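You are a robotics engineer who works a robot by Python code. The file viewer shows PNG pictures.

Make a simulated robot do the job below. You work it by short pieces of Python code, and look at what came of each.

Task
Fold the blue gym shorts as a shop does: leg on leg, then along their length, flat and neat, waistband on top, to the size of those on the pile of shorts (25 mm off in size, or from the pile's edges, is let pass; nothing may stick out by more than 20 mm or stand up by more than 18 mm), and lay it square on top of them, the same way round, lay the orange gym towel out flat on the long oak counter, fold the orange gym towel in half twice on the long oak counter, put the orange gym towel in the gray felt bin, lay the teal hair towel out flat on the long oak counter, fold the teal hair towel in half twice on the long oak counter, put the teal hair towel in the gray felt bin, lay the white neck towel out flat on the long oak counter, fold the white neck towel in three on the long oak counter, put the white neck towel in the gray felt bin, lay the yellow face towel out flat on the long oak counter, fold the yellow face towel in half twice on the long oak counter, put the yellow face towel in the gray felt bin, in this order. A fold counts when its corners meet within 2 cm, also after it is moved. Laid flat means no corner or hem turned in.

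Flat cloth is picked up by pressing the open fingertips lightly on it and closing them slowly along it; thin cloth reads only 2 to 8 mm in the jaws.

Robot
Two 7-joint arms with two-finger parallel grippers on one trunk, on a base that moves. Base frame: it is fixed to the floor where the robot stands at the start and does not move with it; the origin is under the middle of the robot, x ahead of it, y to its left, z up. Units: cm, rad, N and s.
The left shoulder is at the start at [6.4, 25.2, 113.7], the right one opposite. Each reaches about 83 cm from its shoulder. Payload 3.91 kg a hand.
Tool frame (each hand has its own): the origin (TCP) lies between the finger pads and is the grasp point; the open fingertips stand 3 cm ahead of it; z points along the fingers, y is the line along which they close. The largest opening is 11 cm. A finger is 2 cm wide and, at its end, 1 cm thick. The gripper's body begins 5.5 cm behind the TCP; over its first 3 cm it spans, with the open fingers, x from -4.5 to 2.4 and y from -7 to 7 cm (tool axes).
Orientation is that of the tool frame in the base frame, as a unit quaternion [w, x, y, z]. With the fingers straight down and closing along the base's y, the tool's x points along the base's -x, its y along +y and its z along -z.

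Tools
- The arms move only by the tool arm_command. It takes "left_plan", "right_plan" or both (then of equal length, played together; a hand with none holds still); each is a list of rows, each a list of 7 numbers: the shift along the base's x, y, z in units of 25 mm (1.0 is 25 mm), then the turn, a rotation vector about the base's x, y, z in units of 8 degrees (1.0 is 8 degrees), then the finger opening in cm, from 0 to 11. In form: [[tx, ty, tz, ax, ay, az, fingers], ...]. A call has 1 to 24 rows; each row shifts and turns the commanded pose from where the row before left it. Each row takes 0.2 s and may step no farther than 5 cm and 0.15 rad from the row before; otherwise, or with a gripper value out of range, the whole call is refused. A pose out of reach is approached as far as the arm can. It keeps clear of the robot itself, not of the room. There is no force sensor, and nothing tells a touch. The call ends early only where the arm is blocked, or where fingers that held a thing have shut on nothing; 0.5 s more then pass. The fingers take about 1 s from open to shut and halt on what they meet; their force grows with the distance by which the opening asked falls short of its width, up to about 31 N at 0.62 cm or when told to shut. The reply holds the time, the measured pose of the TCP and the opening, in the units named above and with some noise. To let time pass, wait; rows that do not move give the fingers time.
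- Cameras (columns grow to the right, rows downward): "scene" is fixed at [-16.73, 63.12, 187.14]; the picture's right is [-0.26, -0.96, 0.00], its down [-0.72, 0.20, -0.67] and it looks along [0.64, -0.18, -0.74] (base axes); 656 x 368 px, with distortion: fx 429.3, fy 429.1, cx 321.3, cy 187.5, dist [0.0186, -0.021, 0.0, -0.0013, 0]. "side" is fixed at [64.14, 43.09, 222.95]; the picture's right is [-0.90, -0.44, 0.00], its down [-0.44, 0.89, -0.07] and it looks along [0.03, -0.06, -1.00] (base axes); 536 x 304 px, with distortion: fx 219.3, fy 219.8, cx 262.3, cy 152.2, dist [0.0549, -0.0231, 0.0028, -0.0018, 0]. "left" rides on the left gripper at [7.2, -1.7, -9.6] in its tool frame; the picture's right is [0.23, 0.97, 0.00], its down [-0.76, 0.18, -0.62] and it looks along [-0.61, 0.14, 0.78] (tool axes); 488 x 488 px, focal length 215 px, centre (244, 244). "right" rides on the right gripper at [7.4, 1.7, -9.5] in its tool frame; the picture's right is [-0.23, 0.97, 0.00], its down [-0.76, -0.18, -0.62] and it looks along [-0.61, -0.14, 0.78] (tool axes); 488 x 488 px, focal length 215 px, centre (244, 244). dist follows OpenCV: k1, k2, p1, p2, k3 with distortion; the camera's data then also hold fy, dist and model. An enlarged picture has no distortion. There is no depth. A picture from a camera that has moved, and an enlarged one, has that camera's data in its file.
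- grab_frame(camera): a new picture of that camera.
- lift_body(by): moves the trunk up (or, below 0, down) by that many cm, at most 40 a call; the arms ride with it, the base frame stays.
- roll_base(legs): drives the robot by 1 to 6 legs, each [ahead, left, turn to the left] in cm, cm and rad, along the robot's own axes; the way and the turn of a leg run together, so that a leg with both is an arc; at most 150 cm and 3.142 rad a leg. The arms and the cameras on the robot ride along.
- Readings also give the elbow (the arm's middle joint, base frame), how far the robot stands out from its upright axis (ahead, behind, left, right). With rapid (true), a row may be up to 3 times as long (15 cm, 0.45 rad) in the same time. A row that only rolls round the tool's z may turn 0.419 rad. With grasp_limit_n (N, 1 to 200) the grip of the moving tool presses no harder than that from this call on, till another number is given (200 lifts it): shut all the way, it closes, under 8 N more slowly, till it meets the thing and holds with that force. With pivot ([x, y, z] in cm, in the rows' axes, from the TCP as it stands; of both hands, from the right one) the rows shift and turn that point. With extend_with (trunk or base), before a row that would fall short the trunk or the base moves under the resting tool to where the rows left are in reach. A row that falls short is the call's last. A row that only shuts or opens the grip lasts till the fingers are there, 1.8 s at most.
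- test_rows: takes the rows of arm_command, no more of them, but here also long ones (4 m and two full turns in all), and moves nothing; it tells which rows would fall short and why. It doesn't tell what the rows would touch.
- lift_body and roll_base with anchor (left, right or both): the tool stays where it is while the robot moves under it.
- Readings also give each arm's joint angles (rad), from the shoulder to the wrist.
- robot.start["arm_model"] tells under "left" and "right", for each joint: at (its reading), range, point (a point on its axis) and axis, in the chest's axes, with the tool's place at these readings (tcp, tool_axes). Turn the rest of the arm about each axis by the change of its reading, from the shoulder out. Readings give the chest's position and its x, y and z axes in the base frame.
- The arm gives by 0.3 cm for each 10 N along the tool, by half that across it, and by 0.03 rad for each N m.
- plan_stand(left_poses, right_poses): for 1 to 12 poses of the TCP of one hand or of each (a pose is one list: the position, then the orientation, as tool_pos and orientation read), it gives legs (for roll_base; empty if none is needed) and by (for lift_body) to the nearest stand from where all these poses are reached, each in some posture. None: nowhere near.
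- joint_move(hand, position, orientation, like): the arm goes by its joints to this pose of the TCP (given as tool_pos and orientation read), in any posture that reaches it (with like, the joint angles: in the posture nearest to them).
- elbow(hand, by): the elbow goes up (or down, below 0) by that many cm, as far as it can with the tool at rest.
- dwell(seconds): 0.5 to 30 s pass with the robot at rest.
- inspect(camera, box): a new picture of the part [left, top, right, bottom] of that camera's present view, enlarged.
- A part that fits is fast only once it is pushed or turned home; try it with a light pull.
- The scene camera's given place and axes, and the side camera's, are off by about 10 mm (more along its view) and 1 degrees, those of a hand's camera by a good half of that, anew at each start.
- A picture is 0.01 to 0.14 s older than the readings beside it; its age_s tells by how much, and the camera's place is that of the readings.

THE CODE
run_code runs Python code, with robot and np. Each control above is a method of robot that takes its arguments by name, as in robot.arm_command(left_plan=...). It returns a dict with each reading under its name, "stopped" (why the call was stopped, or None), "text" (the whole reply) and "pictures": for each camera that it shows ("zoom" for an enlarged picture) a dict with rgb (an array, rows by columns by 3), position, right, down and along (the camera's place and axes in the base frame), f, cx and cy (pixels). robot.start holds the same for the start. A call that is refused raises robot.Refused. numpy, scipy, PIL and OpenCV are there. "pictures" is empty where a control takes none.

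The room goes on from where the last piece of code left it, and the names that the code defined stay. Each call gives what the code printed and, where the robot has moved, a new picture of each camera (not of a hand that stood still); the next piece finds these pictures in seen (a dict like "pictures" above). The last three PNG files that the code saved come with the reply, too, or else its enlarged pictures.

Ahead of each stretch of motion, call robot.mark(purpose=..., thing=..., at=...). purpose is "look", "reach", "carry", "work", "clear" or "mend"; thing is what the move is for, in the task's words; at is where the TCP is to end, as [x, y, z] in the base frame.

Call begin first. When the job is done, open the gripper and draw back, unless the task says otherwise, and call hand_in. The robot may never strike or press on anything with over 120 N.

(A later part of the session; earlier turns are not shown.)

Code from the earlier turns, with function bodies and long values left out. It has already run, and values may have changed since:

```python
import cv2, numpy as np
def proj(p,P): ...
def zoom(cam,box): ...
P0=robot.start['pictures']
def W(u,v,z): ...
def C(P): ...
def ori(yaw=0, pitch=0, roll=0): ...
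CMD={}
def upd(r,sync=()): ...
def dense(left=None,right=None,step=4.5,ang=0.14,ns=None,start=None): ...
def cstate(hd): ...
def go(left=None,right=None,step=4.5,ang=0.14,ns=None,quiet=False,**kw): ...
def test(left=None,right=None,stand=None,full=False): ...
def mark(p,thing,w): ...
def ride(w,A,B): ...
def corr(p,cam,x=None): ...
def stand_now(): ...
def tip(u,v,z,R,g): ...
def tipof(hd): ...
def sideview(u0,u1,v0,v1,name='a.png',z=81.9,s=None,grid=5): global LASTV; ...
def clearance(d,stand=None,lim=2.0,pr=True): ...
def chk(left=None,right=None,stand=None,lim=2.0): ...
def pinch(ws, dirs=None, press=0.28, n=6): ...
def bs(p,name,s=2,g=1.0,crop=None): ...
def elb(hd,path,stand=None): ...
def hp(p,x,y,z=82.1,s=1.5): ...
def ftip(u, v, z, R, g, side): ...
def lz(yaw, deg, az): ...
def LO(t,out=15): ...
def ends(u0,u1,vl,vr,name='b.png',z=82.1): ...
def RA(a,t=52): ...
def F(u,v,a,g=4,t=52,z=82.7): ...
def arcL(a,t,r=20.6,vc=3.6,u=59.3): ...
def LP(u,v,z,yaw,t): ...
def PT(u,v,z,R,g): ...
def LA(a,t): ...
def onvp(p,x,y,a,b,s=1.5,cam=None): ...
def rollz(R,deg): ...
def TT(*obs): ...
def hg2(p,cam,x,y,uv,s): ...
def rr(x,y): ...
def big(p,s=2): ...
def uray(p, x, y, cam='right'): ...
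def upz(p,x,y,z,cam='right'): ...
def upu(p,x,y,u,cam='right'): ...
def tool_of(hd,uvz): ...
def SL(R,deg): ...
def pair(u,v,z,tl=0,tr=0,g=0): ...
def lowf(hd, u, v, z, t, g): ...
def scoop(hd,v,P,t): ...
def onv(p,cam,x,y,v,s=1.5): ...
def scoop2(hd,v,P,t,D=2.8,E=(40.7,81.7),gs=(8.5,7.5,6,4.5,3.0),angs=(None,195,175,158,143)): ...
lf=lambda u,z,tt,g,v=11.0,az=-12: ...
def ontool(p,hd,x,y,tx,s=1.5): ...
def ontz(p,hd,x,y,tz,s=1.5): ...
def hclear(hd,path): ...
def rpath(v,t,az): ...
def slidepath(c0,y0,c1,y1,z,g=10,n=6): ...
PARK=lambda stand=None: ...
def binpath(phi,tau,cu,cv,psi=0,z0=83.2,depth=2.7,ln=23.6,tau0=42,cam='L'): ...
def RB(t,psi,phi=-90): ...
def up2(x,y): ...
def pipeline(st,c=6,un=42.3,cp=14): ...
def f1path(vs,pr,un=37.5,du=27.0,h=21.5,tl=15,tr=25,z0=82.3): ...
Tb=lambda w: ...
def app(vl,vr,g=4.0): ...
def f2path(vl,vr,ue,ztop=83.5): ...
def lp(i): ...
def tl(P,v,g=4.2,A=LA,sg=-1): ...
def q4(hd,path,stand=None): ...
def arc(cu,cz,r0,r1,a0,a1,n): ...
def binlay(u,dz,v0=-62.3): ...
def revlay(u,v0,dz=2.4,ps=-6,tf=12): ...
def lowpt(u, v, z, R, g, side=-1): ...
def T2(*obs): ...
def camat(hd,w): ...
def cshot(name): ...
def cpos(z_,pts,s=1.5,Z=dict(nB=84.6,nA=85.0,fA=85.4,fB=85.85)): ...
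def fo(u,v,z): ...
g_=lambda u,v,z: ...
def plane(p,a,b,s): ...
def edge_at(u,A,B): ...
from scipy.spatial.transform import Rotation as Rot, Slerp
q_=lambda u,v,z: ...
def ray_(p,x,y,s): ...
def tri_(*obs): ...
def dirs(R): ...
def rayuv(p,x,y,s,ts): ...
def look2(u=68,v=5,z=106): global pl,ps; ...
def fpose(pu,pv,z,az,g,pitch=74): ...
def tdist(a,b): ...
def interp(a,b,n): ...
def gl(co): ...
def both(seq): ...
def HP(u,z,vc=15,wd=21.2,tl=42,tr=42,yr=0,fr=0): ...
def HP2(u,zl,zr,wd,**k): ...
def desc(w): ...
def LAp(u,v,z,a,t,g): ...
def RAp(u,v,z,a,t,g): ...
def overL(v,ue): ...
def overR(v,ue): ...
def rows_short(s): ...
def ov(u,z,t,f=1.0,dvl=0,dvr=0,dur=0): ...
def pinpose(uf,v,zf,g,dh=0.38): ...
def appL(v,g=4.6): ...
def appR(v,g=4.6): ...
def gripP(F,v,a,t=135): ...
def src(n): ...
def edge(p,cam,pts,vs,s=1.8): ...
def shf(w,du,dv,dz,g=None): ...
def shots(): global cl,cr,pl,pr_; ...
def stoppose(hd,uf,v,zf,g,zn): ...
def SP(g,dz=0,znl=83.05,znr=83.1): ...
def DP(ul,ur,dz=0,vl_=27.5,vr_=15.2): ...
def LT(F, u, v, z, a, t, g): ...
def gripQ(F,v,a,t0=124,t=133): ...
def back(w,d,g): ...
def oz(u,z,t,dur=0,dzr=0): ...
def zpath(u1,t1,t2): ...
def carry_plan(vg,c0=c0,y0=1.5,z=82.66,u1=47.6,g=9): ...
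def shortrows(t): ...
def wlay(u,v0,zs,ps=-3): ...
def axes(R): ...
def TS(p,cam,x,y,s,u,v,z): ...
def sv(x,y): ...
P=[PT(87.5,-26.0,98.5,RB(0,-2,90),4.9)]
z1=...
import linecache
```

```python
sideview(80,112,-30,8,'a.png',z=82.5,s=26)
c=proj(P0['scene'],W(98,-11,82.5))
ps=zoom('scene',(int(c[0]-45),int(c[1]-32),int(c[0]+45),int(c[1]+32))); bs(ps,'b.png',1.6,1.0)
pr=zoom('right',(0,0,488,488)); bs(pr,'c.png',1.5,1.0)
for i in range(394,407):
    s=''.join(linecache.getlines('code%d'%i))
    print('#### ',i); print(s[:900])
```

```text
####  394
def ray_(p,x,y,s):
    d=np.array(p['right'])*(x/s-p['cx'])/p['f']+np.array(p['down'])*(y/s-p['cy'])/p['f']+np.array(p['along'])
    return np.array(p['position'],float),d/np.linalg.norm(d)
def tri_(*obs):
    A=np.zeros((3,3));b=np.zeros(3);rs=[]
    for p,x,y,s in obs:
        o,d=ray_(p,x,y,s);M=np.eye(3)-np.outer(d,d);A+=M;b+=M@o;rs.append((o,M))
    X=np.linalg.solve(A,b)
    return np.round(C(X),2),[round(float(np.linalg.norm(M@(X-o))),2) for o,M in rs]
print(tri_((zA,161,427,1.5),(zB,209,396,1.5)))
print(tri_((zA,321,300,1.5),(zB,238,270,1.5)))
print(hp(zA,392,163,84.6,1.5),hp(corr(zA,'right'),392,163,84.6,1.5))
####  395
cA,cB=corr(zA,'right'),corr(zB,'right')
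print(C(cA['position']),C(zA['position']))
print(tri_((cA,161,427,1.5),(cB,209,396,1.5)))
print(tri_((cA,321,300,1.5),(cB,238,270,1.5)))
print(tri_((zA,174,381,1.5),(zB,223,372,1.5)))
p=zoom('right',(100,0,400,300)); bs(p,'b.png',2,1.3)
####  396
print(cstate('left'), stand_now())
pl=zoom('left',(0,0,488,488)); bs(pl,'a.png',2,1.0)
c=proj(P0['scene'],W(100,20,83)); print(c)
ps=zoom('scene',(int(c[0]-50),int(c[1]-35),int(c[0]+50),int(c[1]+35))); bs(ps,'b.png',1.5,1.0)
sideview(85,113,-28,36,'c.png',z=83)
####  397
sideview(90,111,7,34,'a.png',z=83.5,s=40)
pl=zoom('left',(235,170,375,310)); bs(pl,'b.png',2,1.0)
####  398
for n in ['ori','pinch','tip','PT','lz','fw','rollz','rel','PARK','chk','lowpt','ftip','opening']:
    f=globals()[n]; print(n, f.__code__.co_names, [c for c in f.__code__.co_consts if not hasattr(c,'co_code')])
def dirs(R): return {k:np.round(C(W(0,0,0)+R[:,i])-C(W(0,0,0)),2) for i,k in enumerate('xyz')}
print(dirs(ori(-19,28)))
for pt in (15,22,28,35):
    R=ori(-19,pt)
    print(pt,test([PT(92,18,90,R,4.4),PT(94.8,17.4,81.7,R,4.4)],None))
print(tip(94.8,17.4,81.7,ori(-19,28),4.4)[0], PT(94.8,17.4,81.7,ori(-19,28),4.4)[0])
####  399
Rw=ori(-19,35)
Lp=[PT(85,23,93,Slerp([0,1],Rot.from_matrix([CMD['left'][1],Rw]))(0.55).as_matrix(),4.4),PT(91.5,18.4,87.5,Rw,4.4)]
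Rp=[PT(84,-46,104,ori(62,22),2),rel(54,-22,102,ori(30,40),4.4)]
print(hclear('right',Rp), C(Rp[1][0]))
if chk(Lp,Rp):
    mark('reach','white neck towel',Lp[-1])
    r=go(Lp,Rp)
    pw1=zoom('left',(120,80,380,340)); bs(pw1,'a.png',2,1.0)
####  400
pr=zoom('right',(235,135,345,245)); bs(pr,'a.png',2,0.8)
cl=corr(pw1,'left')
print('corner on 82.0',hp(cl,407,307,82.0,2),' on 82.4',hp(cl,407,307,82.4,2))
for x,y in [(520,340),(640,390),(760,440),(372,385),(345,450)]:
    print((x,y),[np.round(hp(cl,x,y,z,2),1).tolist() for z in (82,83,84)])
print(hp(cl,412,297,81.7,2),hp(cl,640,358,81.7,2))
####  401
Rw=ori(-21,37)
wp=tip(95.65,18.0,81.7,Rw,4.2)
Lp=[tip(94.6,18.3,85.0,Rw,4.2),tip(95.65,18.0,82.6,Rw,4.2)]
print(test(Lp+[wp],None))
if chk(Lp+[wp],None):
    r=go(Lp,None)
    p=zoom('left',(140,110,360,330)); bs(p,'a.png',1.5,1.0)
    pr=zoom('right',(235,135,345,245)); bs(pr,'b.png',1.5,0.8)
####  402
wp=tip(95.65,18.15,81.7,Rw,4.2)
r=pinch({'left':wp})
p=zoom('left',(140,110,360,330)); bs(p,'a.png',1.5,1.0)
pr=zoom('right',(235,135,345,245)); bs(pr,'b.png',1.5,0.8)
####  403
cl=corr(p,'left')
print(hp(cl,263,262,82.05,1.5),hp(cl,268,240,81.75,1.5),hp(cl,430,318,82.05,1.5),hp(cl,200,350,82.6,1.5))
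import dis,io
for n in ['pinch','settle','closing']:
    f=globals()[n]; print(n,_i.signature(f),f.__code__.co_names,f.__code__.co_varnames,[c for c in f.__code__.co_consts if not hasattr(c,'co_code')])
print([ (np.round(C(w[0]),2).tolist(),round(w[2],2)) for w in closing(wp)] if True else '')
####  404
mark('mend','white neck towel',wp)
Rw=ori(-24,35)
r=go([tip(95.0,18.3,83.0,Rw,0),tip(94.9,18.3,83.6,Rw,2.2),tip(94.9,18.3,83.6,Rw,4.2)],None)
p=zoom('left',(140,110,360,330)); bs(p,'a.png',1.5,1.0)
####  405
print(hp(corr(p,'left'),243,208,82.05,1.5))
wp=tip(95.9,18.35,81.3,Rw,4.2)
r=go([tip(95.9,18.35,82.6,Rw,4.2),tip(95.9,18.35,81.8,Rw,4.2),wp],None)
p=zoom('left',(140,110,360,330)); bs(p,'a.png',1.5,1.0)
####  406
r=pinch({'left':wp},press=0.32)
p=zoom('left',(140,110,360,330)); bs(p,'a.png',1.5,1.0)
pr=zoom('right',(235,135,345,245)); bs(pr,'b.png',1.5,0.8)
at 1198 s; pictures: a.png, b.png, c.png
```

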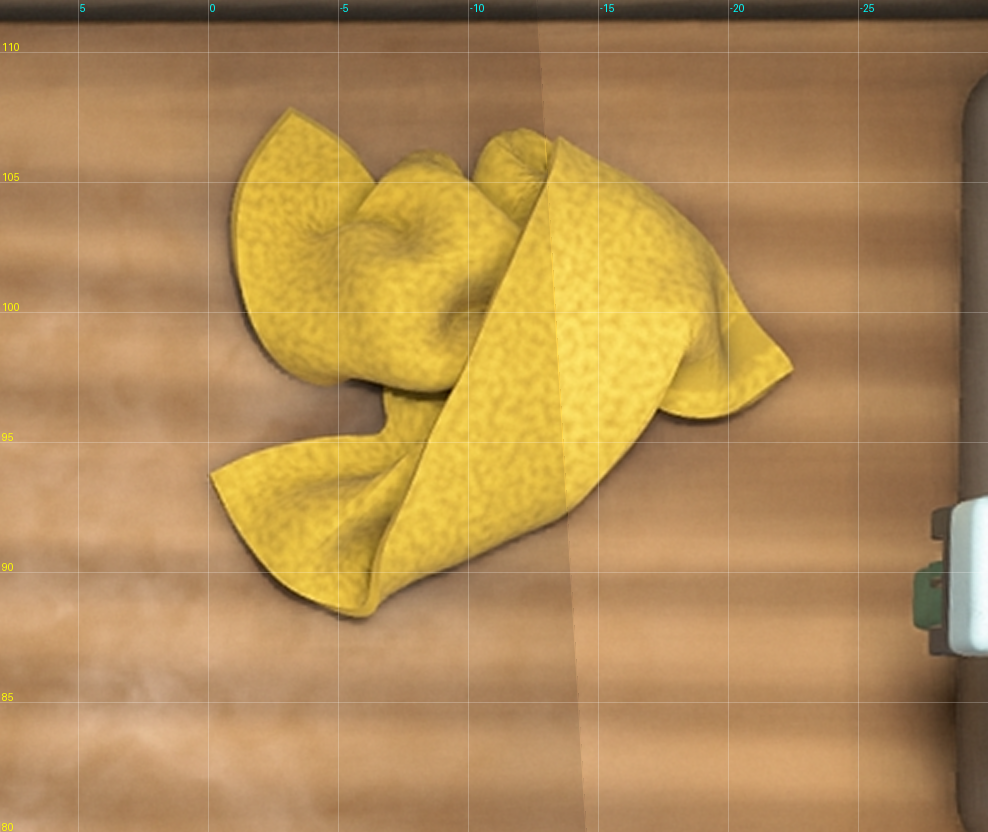

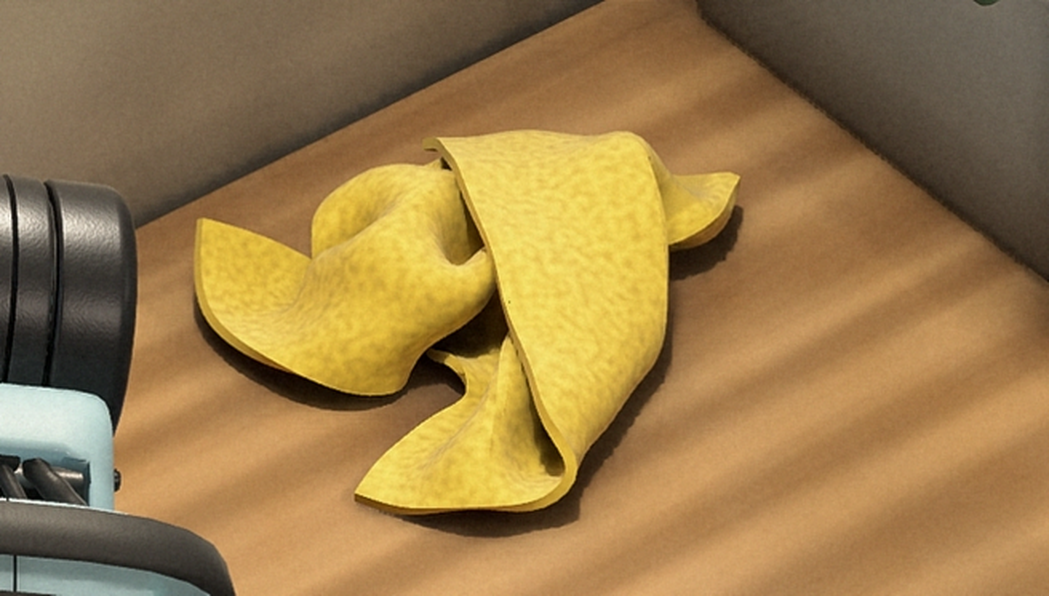

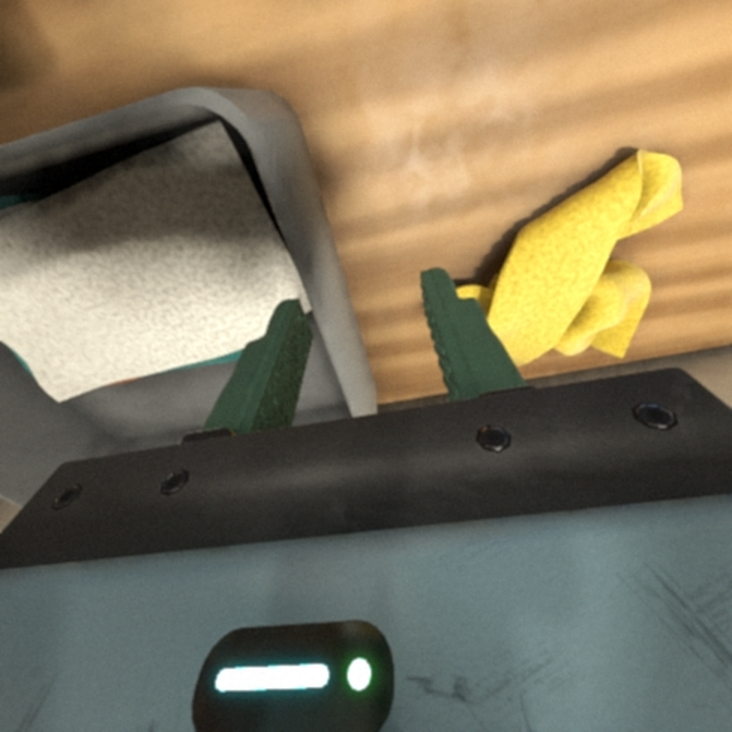

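```python
out=[]
for i in range(200,330):
    s=''.join(linecache.getlines('code%d'%i))
    if 'teal' in s and any(k in s for k in ['go(','pinch(','roll(','opening(']):
        out.append(i)
print(out)
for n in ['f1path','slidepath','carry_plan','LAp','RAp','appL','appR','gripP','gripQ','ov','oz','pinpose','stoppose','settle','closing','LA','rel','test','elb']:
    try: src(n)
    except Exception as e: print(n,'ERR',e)
```

```text
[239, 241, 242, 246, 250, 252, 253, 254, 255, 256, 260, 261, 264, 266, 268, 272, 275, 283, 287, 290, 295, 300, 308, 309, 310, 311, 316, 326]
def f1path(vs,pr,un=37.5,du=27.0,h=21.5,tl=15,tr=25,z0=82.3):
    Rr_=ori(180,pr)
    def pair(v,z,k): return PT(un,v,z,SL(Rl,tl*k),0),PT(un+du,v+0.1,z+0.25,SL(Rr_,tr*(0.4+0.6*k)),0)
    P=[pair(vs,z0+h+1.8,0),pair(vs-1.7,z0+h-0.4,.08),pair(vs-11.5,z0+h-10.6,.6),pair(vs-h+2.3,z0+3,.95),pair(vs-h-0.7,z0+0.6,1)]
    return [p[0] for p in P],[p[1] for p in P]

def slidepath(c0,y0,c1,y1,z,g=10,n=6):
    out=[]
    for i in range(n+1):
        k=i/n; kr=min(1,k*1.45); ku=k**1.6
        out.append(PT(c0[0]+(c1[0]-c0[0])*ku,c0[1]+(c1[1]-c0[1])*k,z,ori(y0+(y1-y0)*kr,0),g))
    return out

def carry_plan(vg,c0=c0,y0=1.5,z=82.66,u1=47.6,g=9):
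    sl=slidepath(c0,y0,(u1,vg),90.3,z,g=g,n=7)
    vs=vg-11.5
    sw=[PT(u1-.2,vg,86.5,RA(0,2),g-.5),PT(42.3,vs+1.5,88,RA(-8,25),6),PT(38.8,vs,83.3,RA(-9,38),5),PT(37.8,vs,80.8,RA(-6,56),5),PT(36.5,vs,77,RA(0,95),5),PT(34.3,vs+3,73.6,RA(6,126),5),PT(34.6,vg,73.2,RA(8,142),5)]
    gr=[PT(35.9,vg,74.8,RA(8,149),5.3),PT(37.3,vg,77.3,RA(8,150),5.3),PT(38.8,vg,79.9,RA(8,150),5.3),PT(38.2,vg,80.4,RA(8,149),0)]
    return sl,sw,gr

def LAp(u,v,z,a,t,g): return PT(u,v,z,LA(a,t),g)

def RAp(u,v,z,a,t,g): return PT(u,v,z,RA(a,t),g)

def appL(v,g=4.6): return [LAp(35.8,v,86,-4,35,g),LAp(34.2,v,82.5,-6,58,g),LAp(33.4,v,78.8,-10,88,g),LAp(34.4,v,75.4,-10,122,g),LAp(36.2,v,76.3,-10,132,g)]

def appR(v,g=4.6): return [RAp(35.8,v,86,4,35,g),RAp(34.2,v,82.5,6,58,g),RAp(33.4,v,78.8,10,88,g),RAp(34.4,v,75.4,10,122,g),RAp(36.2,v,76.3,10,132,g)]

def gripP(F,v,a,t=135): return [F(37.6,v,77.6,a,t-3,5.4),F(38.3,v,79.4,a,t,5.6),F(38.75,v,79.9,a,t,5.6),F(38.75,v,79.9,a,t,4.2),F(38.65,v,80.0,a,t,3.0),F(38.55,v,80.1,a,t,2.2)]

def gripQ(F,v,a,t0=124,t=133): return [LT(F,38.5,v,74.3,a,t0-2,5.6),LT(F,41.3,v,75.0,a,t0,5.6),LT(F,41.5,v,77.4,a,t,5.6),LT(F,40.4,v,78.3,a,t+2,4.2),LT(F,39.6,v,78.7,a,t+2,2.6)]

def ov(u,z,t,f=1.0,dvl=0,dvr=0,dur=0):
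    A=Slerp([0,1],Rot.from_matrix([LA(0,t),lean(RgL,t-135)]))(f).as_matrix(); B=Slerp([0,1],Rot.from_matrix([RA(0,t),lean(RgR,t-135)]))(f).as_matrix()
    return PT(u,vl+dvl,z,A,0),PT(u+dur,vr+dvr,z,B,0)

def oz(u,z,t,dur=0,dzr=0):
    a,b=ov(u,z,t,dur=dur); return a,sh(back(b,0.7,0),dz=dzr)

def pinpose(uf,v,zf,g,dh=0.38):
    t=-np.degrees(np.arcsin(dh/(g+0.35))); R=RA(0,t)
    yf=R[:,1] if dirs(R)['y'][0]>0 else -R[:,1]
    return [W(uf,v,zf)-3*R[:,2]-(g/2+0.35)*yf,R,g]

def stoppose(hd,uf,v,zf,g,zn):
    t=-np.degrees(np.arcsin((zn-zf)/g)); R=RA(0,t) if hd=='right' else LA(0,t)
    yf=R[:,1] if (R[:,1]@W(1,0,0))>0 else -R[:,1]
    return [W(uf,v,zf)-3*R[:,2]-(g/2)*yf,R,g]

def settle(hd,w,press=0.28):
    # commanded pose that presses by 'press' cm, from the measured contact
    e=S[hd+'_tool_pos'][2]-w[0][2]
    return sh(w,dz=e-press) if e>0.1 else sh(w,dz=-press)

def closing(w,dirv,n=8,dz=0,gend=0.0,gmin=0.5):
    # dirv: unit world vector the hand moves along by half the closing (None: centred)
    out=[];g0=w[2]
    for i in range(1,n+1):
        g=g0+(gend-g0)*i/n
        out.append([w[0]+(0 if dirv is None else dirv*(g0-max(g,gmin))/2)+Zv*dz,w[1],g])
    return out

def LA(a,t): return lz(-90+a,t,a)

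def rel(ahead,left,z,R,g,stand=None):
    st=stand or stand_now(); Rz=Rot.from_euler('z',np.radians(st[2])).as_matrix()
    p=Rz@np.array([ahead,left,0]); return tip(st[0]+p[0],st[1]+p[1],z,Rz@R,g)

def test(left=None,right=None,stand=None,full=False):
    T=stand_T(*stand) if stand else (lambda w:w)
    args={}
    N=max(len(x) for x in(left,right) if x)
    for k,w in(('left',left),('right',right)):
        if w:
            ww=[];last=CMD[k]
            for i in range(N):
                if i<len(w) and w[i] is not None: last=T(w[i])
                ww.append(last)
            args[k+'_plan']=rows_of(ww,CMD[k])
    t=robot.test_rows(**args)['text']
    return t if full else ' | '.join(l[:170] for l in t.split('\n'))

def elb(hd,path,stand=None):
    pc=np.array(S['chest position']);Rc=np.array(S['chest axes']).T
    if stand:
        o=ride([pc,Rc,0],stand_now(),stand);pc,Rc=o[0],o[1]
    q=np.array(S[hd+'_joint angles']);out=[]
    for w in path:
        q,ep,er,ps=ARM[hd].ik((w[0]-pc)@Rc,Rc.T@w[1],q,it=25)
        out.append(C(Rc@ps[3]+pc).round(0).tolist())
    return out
at 1198 s; pictures: none, as the robot has not moved
```

```python
sideview(80,112,-30,8,'a.png',z=82.5,s=26)
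cs=corr(ps,'scene')
for n,(x,y),(X,Y) in [('A',(357,491),(210,474)),('D',(199,220),(291,109)),('B',(438,139),(557,138)),('C',(739,174),(793,368)),('loop',(560,497),(365,614)),('edge',(450,508),(262,560))]:
    print(n,TS(cs,'scene',x,y,1.6,*sv(X,Y)) if False else TS(ps,'scene',x,y,1.6,*sv(X,Y)))
print(cstate('right')); print(dirs(CMD['right'][1]))
for yaw,pt in [(0,30),(-10,30),(-20,30),(10,30),(0,35),(-20,35),(0,25),(0,20)]:
    R=ori(yaw,pt); print(yaw,pt,test(None,[PT(89,-14,96,R,4.4),tip(92.7,-2.7,81.5,R,4.4)]))
print(C(np.array(P0['side']['position'])),C(np.array(P0['scene']['position'])))
```

```text
A (array([93.75, -0.21, 82.07]), 0.11)
D (array([107.31,  -3.  ,  84.5 ]), 0.07)
B (array([106.12, -13.42,  84.04]), 0.39)
C (array([ 97.67, -22.35,  83.3 ]), 0.07)
loop (array([88.48, -5.92, 82.45]), 0.15)
edge (array([90.43, -2.07, 82.67]), 0.02)
right uvz [ 87.4  -25.94 101.52] g 4.91 err [-0.    0.06  0.02] elbow [ 63. -45. 120.]
{'x': array([-1.  , -0.  , -0.03]), 'y': array([-0.,  1., -0.]), 'z': array([ 0.03, -0.  , -1.  ])}
0 30 every row is in reach
-10 30 every row is in reach
-20 30 every row is in reach
10 30 every row is in reach
0 35 every row is in reach
-20 35 every row is in reach
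0 25 every row is in reach
0 20 every row is in reach
[ 75.82634916  14.86783349 222.95      ] [  9.03721329  64.67113789 187.14      ]
at 1198 s; pictures: scene, side, a.png
```

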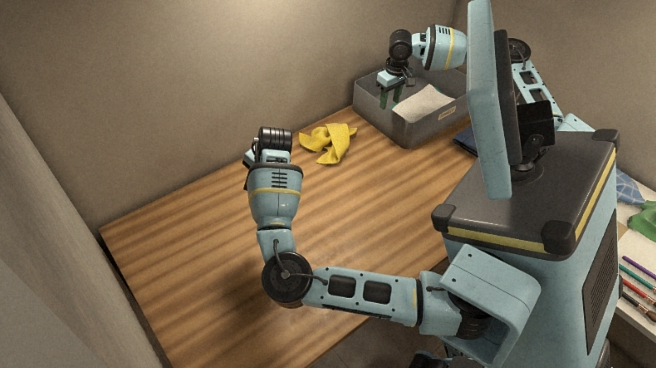

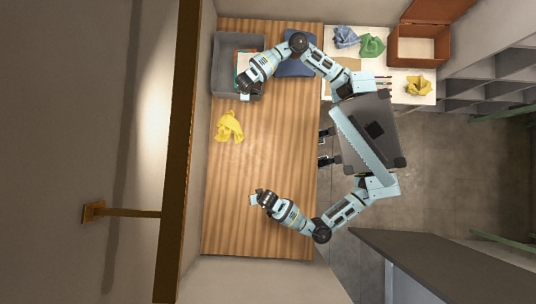

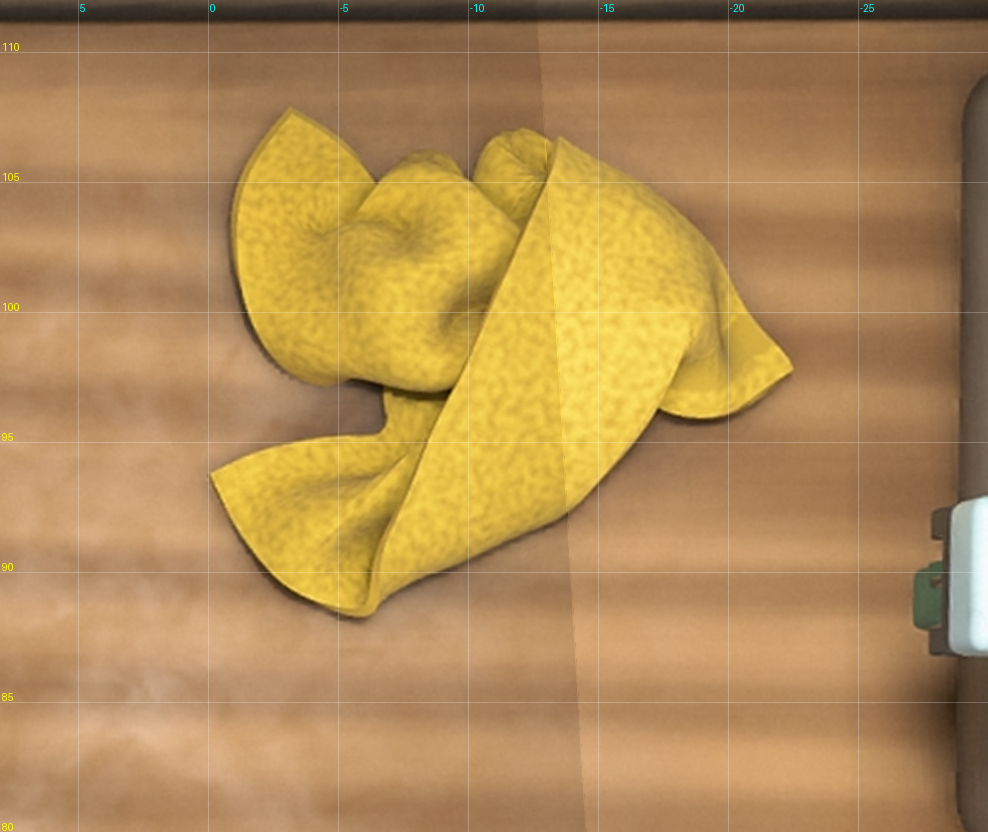

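```python
for pt in (8,12,16):
    R=ori(-20,pt); print(pt,test(None,[PT(89,-14,96,R,4.4),tip(92.8,-2.85,81.4,R,4.4)]))
Ry=ori(-20,16)
Rp=[PT(89,-15,96,ori(-10,8),4.6),PT(91.6,-4.5,89,Ry,4.2),tip(92.5,-2.8,85.5,Ry,4.2)]
print(hclear('right',Rp))
if chk(None,Rp+[tip(92.8,-2.85,81.4,Ry,4.2)]):
    mark('reach','yellow face towel',tip(92.8,-2.85,81.6,Ry,4.2))
    r=go(None,Rp,step=[4.5,4.0,2.5])
    p=zoom('right',(120,80,380,340)); bs(p,'a.png',2,1.0)
```

```text
8 every row is in reach
12 every row is in reach
16 every row is in reach
(11.1, 'finger', 0)
t 1200.7 right uvz [91.78 -2.4  88.67] g 4.31 err [0.06 0.11 0.05] elbow [ 67. -24. 114.]
at 1201 s; pictures: scene, right, side, a.png
```

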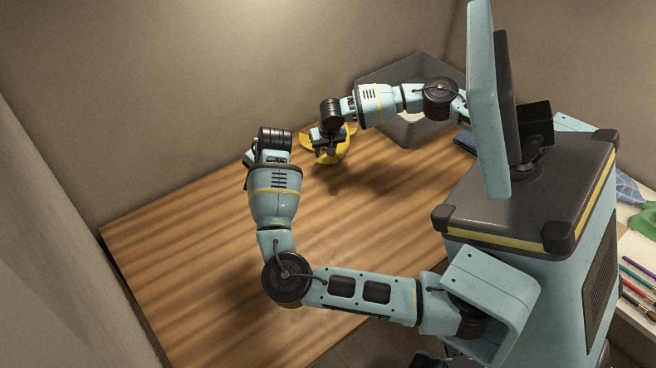

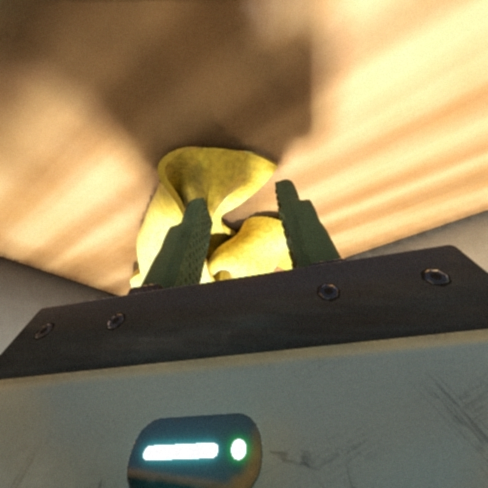

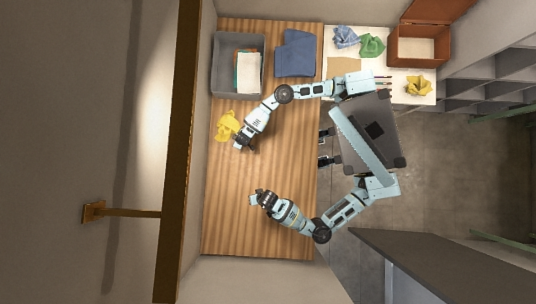

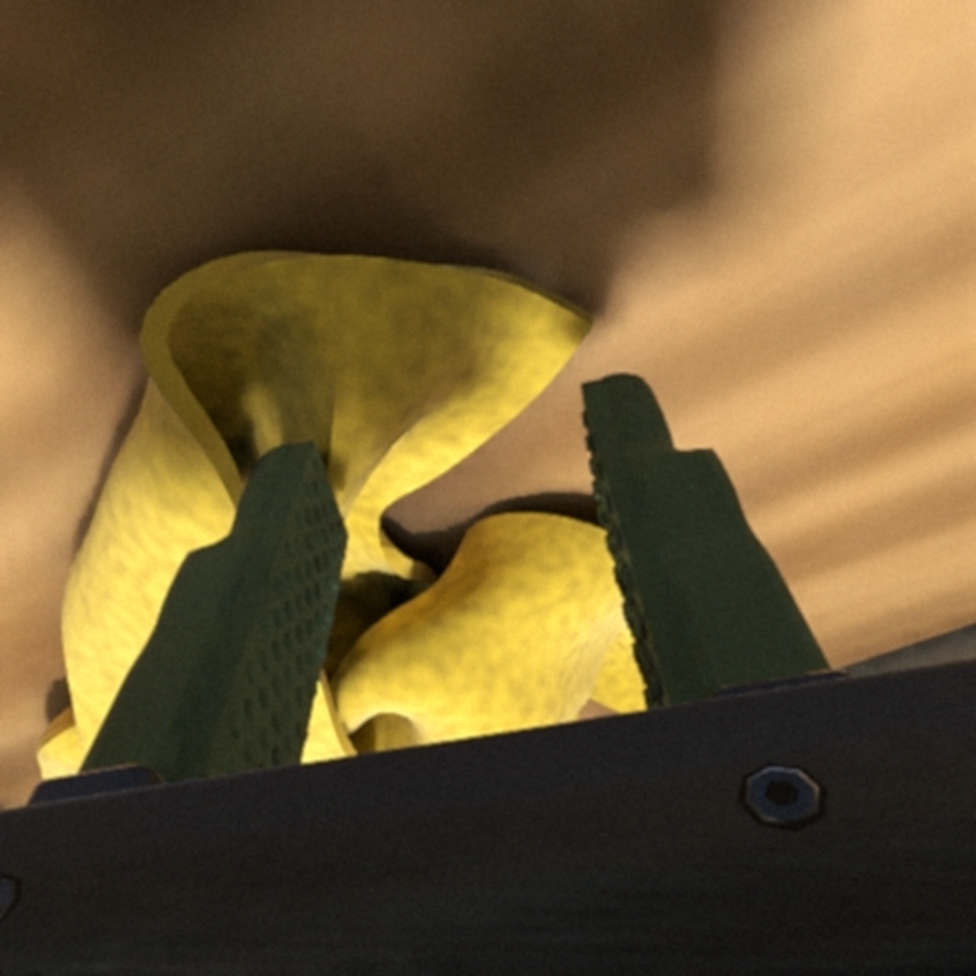

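```python
cp=corr(p,'right')
for n,x,y,z in [('A',590,325,82.05),('edge1',440,268,82.6),('edge2',500,432,82.4),('ridge',270,400,83.0),('mid',400,350,82.05),('loop',165,330,83.5)]:
    print(n,hp(cp,x,y,z,2))
from PIL import Image,ImageDraw
im=Image.open('a.png').convert('RGB'); dr=ImageDraw.Draw(im)
def foot(w,z=82.05,cam=cp,s=2,dr=dr):
    P=w[0]+3*w[1][:,2]
    for sd in(1,-1):
        pts=[P+w[1][:,0]*a+sd*w[1][:,1]*(w[2]/2+b) for a,b in[(-1,0),(1,0),(1,1),(-1,1)]]
        pts=[np.array([q[0],q[1],z]) for q in pts]
        px=proj(cam,np.array(pts))*s
        dr.polygon([tuple(q) for q in px],outline=(255,0,0))
foot(tip(92.8,-2.7,81.6,ori(-20,8),3.8)); im.save('a.png')
```

```text
A [93.43933358 -0.14031388]
edge1 [90.55138552 -1.69503322]
edge2 [94.42510473 -2.78408714]
ridge [90.70804036 -5.72773104]
mid [91.7870403  -3.45035129]
loop [88.38902557 -5.81248718]
at 1201 s; pictures: a.png
```

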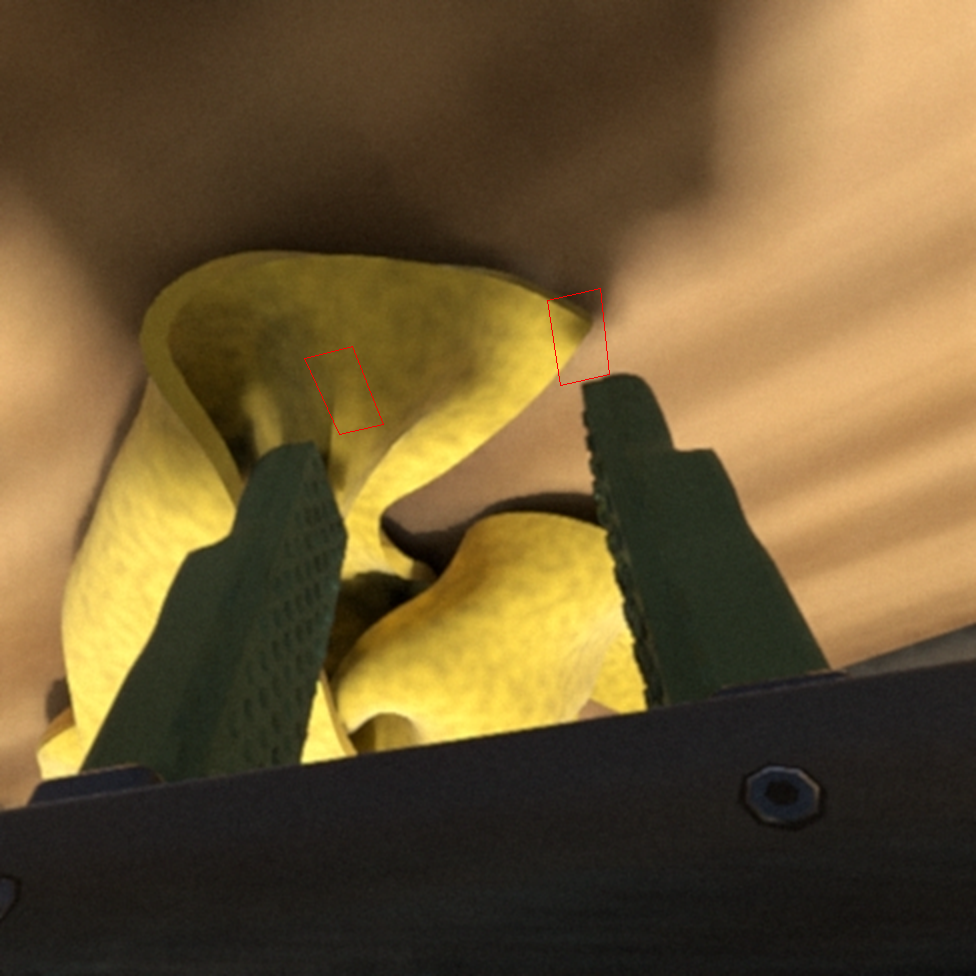

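```python
Ry=ori(-20,7)
wp=tip(92.85,-2.85,81.65,Ry,4.0)
if chk(None,[tip(92.8,-2.8,83.2,Ry,4.0),wp]):
    r=go(None,[tip(92.8,-2.8,83.2,Ry,4.0),wp],step=[1.5,0.8])
    print(tipof('right'))
    p=zoom('right',(140,110,360,330)); bs(p,'a.png',1.5,1.0)
```

```text
t 1201.9 right uvz [92.54 -2.68 85.13] g 4.01 err [0.04 0.04 0.4 ] elbow [ 66. -20. 110.]
[92.88 -2.81 82.05]
at 1202 s; pictures: scene, right, side, a.png
```

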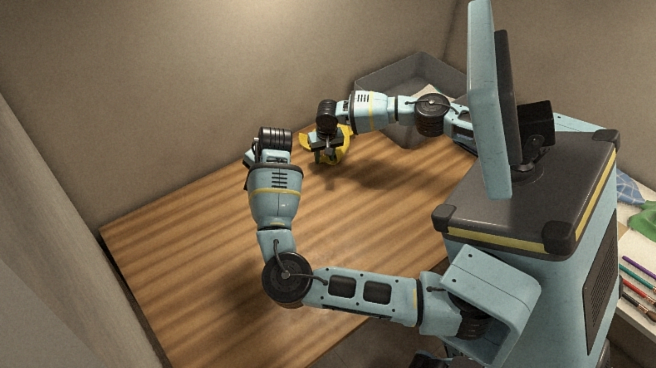

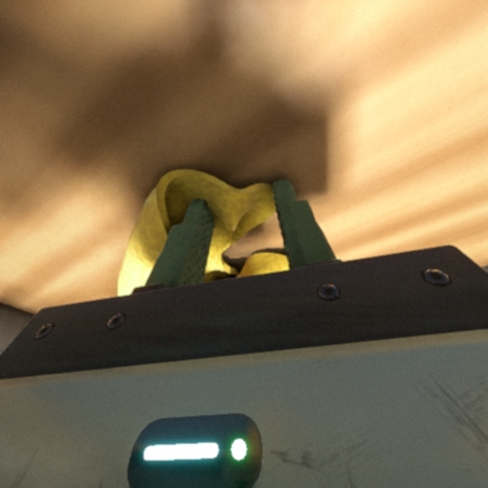

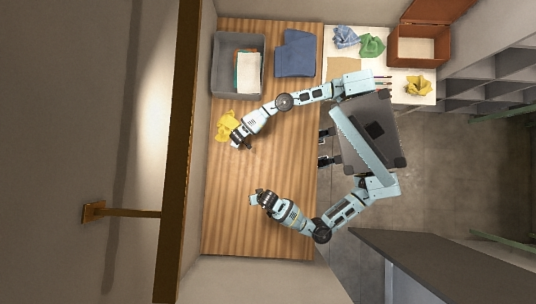

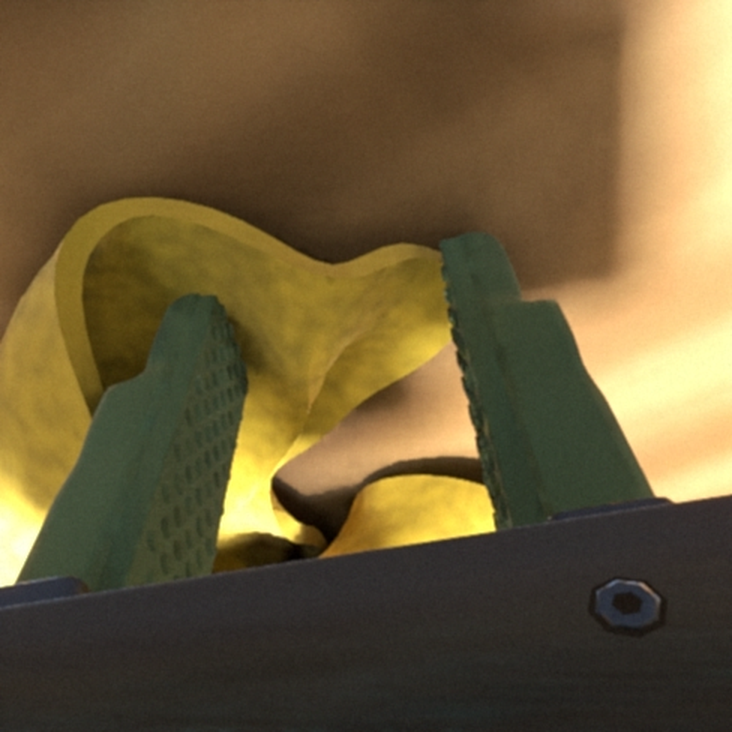

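```python
r=pinch({'right':wp},press=0.3)
p=zoom('right',(140,110,360,330)); bs(p,'a.png',1.5,1.0)
```

```text
t 1208.7 right uvz [92.53 -2.69 85.18] g 0.70 err [0.02 0.04 0.35] elbow [ 67. -20. 110.] tip [92.87 -2.81 82.1 ]
at 1209 s; pictures: scene, right, side, a.png
```

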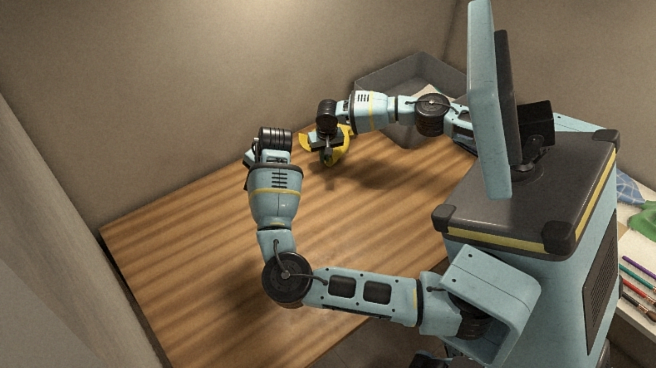

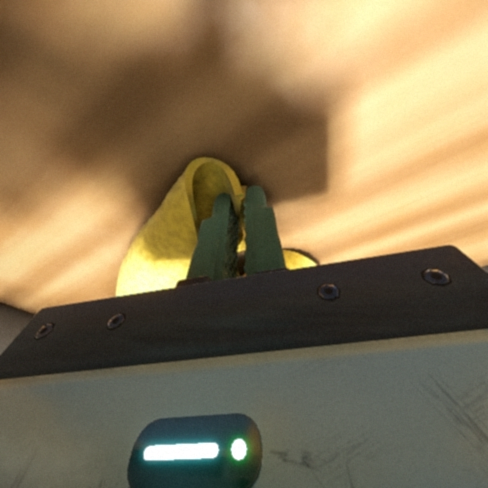

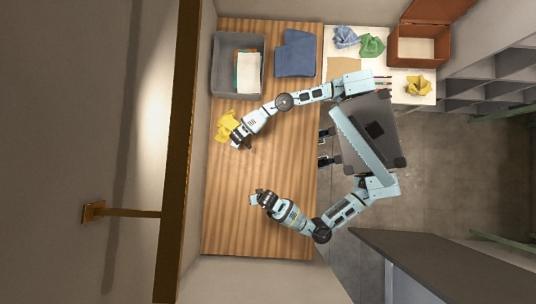

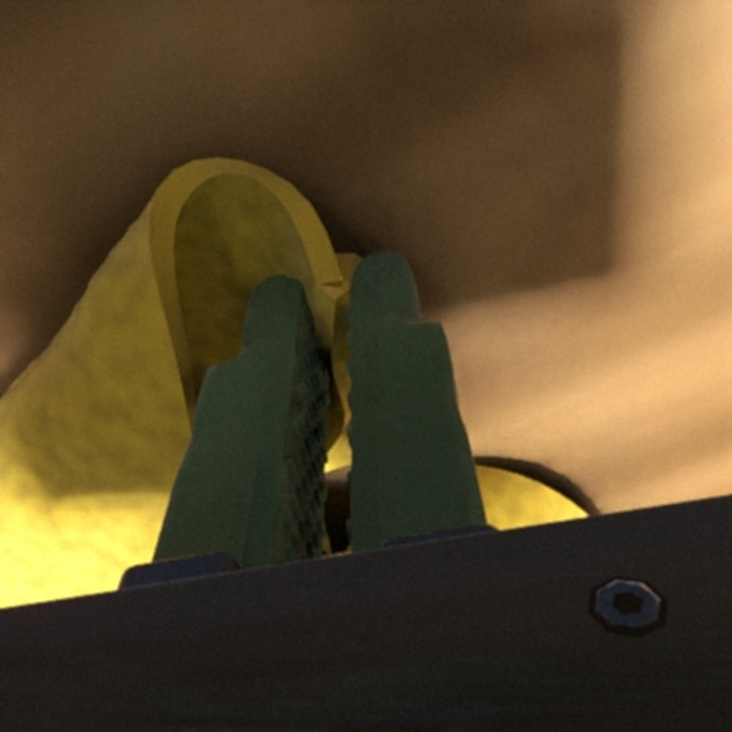

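```python
stY=(1.0,16.0,0)
Rh=RA(22,50)
sl=Slerp([0,1],Rot.from_matrix([Ry,Rh]))
Rp=[PT(92.7,-2.6,85.5,Ry,0),PT(91,-2,95,sl(0.25).as_matrix(),0),PT(88.5,-1.5,107,sl(0.55).as_matrix(),0),PT(86,-1,119,sl(0.85).as_matrix(),0),PT(84.5,-0.5,128,Rh,0)]
print(dirs(CMD['left'][1]),dirs(Rh))
La=ori(-50,66)
Lp=[CMD['left'],PT(79,30,101,Slerp([0,1],Rot.from_matrix([CMD['left'][1],La]))(0.3).as_matrix(),1.5),PT(77,29,102,Slerp([0,1],Rot.from_matrix([CMD['left'][1],La]))(0.6).as_matrix(),3),PT(74.5,27,102.5,Slerp([0,1],Rot.from_matrix([CMD['left'][1],La]))(0.85).as_matrix(),4.2),PT(73,25,103,La,4.4)]
print(test(Lp,Rp)); print(chk(Lp,Rp))
for w in (Lp[-1],Rp[-1]):
    q=ride(w,stand_now(),stY); print(C(q[0]+3*q[1][:,2]).round(1),dirs(q[1])['z'])
print(elb('left',Lp))
print(clearance(dense([ride(Lp[-1],stand_now(),stY)],None)[-1:] if False else dense(Lp,Rp),None,4))
```

```text
{'x': array([-0.25,  0.97, -0.  ]), 'y': array([0.91, 0.23, 0.34]), 'z': array([ 0.33,  0.08, -0.94])} {'x': array([ 0.37, -0.93,  0.  ]), 'y': array([-0.6 , -0.24, -0.77]), 'z': array([ 0.71,  0.29, -0.64])}
every row is in reach
True
[ 57.9  33.7 103. ] [ 0.4  -0.82 -0.41]
[ 62.8   6.2 128. ] [ 0.76  0.1  -0.64]
[[46.0, 43.0, 114.0], [43.0, 46.0, 111.0], [39.0, 48.0, 107.0], [35.0, 49.0, 104.0], [32.0, 50.0, 102.0]]
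{}
at 1209 s; pictures: scene, side
```

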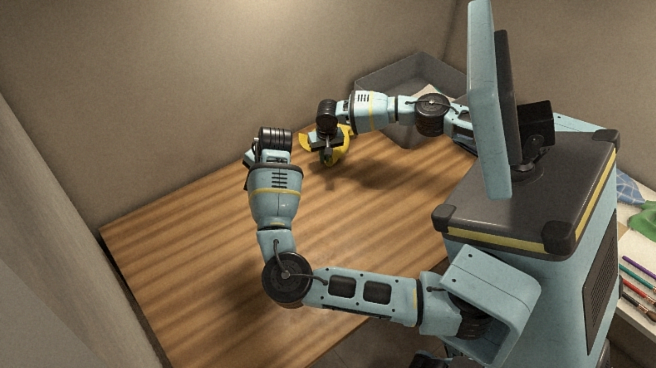

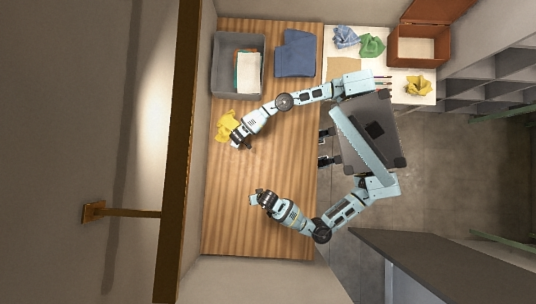

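```python
Rp=[PT(92.7,-2.6,85.5,Ry,0),PT(91,-1.5,95,sl(0.25).as_matrix(),0),PT(88,0,107,sl(0.55).as_matrix(),0),PT(85,1,119,sl(0.85).as_matrix(),0),PT(83,2,127,Rh,0)]
if chk(Lp,Rp):
    mark('work','yellow face towel',Rp[-1])
    r=go(Lp,Rp,step=[2,3.5,3.5,3.5,2.5])
    r=robot.dwell(seconds=2); upd(r)
    pl=zoom('left',(60,0,400,340)); bs(pl,'a.png',2,0.9)
    sideview(62,100,-16,22,'b.png',z=100,s=22)
    c=proj(P0['scene'],W(83,2,105))
    ps=zoom('scene',(int(c[0]-60),int(c[1]-70),int(c[0]+60),int(c[1]+70))); bs(ps,'c.png',1.4,1.0)
```

```text
t 1213.8 left uvz [ 71.24  27.12 104.19] g 4.34 err [-0.    0.02 -0.03] elbow [ 32.  50. 102.]
t 1213.8 right uvz [ 80.88   1.13 129.03] g 0.70 err [ 0.01 -0.01  0.1 ] elbow [ 62. -33. 133.]
at 1217 s; pictures: scene, right, left, side, a.png, b.png, c.png
```

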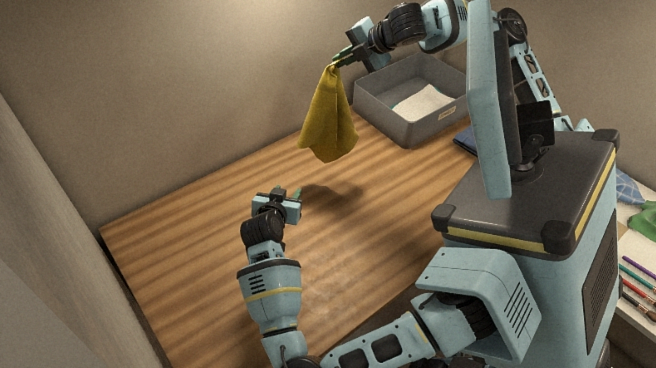

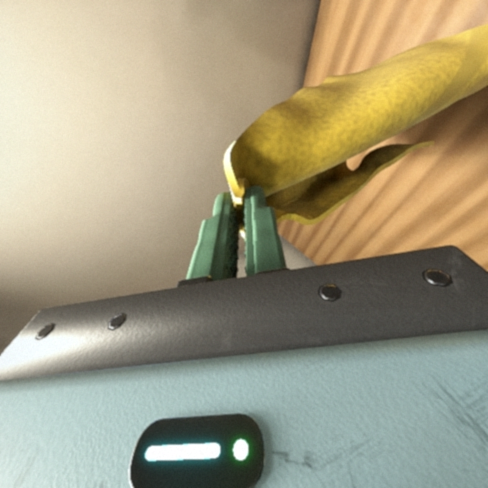

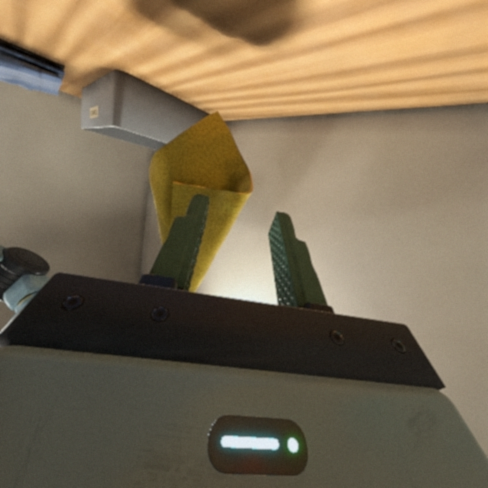

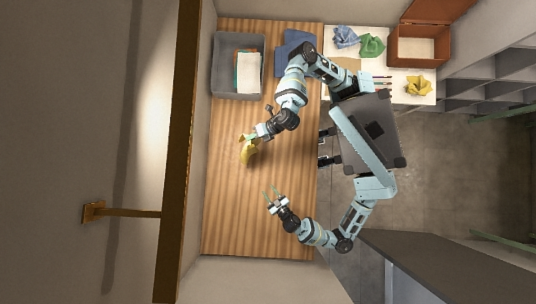

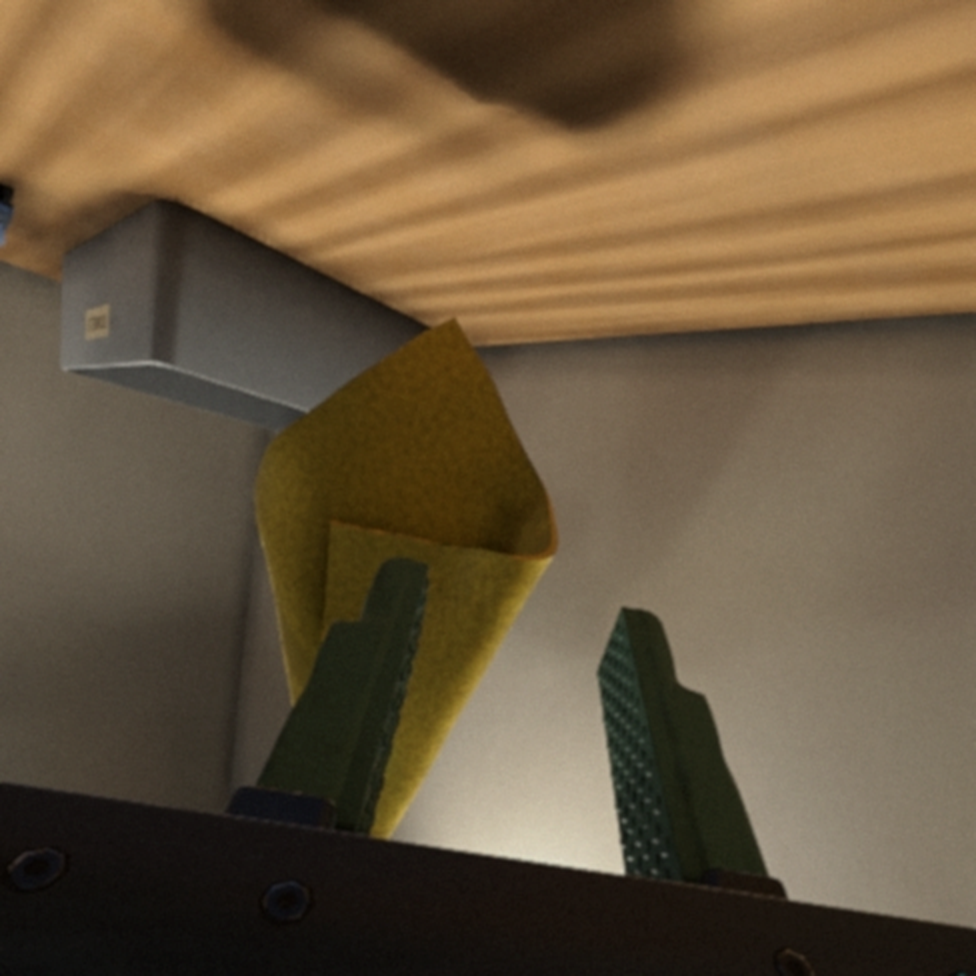

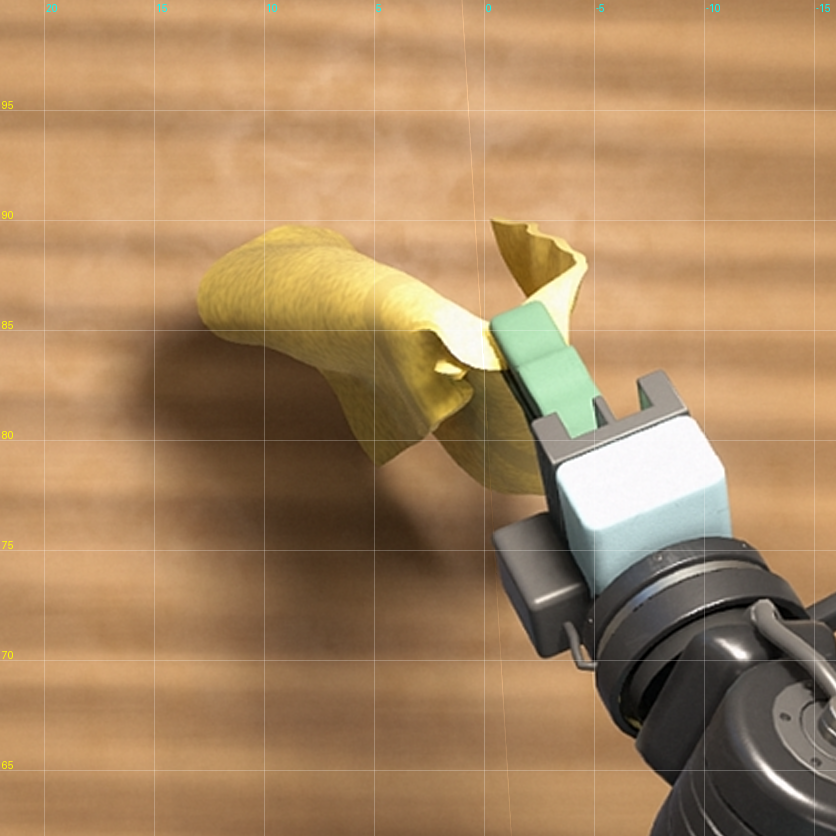

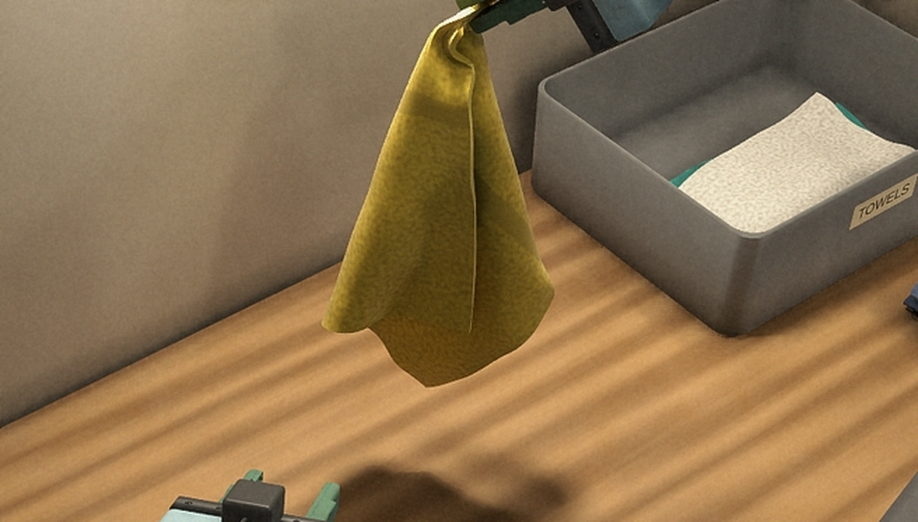

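```python
print('D',TS(pl,'left',331,521,2,*sv(381,465)),TS(ps,'scene',470,331,1.4,*sv(381,465)))
print('C',TT((pl,'left',456,319,2),(ps,'scene',428,387,1.4)))
print('fold',TT((pl,'left',553,552,2),(ps,'scene',322,324,1.4)))
for az in (-25,-10,0,10):
    La=ori(az,76); d=np.array([np.cos(np.radians(az)),np.sin(np.radians(az))]); Q=np.array([80.5,6.5])
    q=Q-8*d; q2=Q+2.5*d
    P=[PT(70,17,103,ori(-35,70),4.4),PT(q[0],q[1],103.5,La,4.4),PT(q2[0],q2[1],102,La,4.4)]
    print(az,test(P,None),elb('left',P))
```

```text
D (array([ 78.69,   4.81, 102.4 ]), 0.14) (array([ 78.57,   4.57, 102.3 ]), 0.38)
C (array([85.2,  2.9, 90.1]), 0.15)
fold (array([ 86.9,  12.4, 101.4]), 0.22)
-25 every row is in reach [[32.0, 50.0, 101.0], [39.0, 42.0, 95.0], [45.0, 36.0, 95.0]]
-10 every row is in reach [[32.0, 50.0, 101.0], [42.0, 36.0, 92.0], [46.0, 33.0, 94.0]]
0 every row is in reach [[32.0, 50.0, 101.0], [45.0, 31.0, 92.0], [48.0, 31.0, 95.0]]
10 every row is in reach [[32.0, 50.0, 101.0], [44.0, 23.0, 88.0], [48.0, 26.0, 93.0]]
at 1219 s; pictures: scene, side
```

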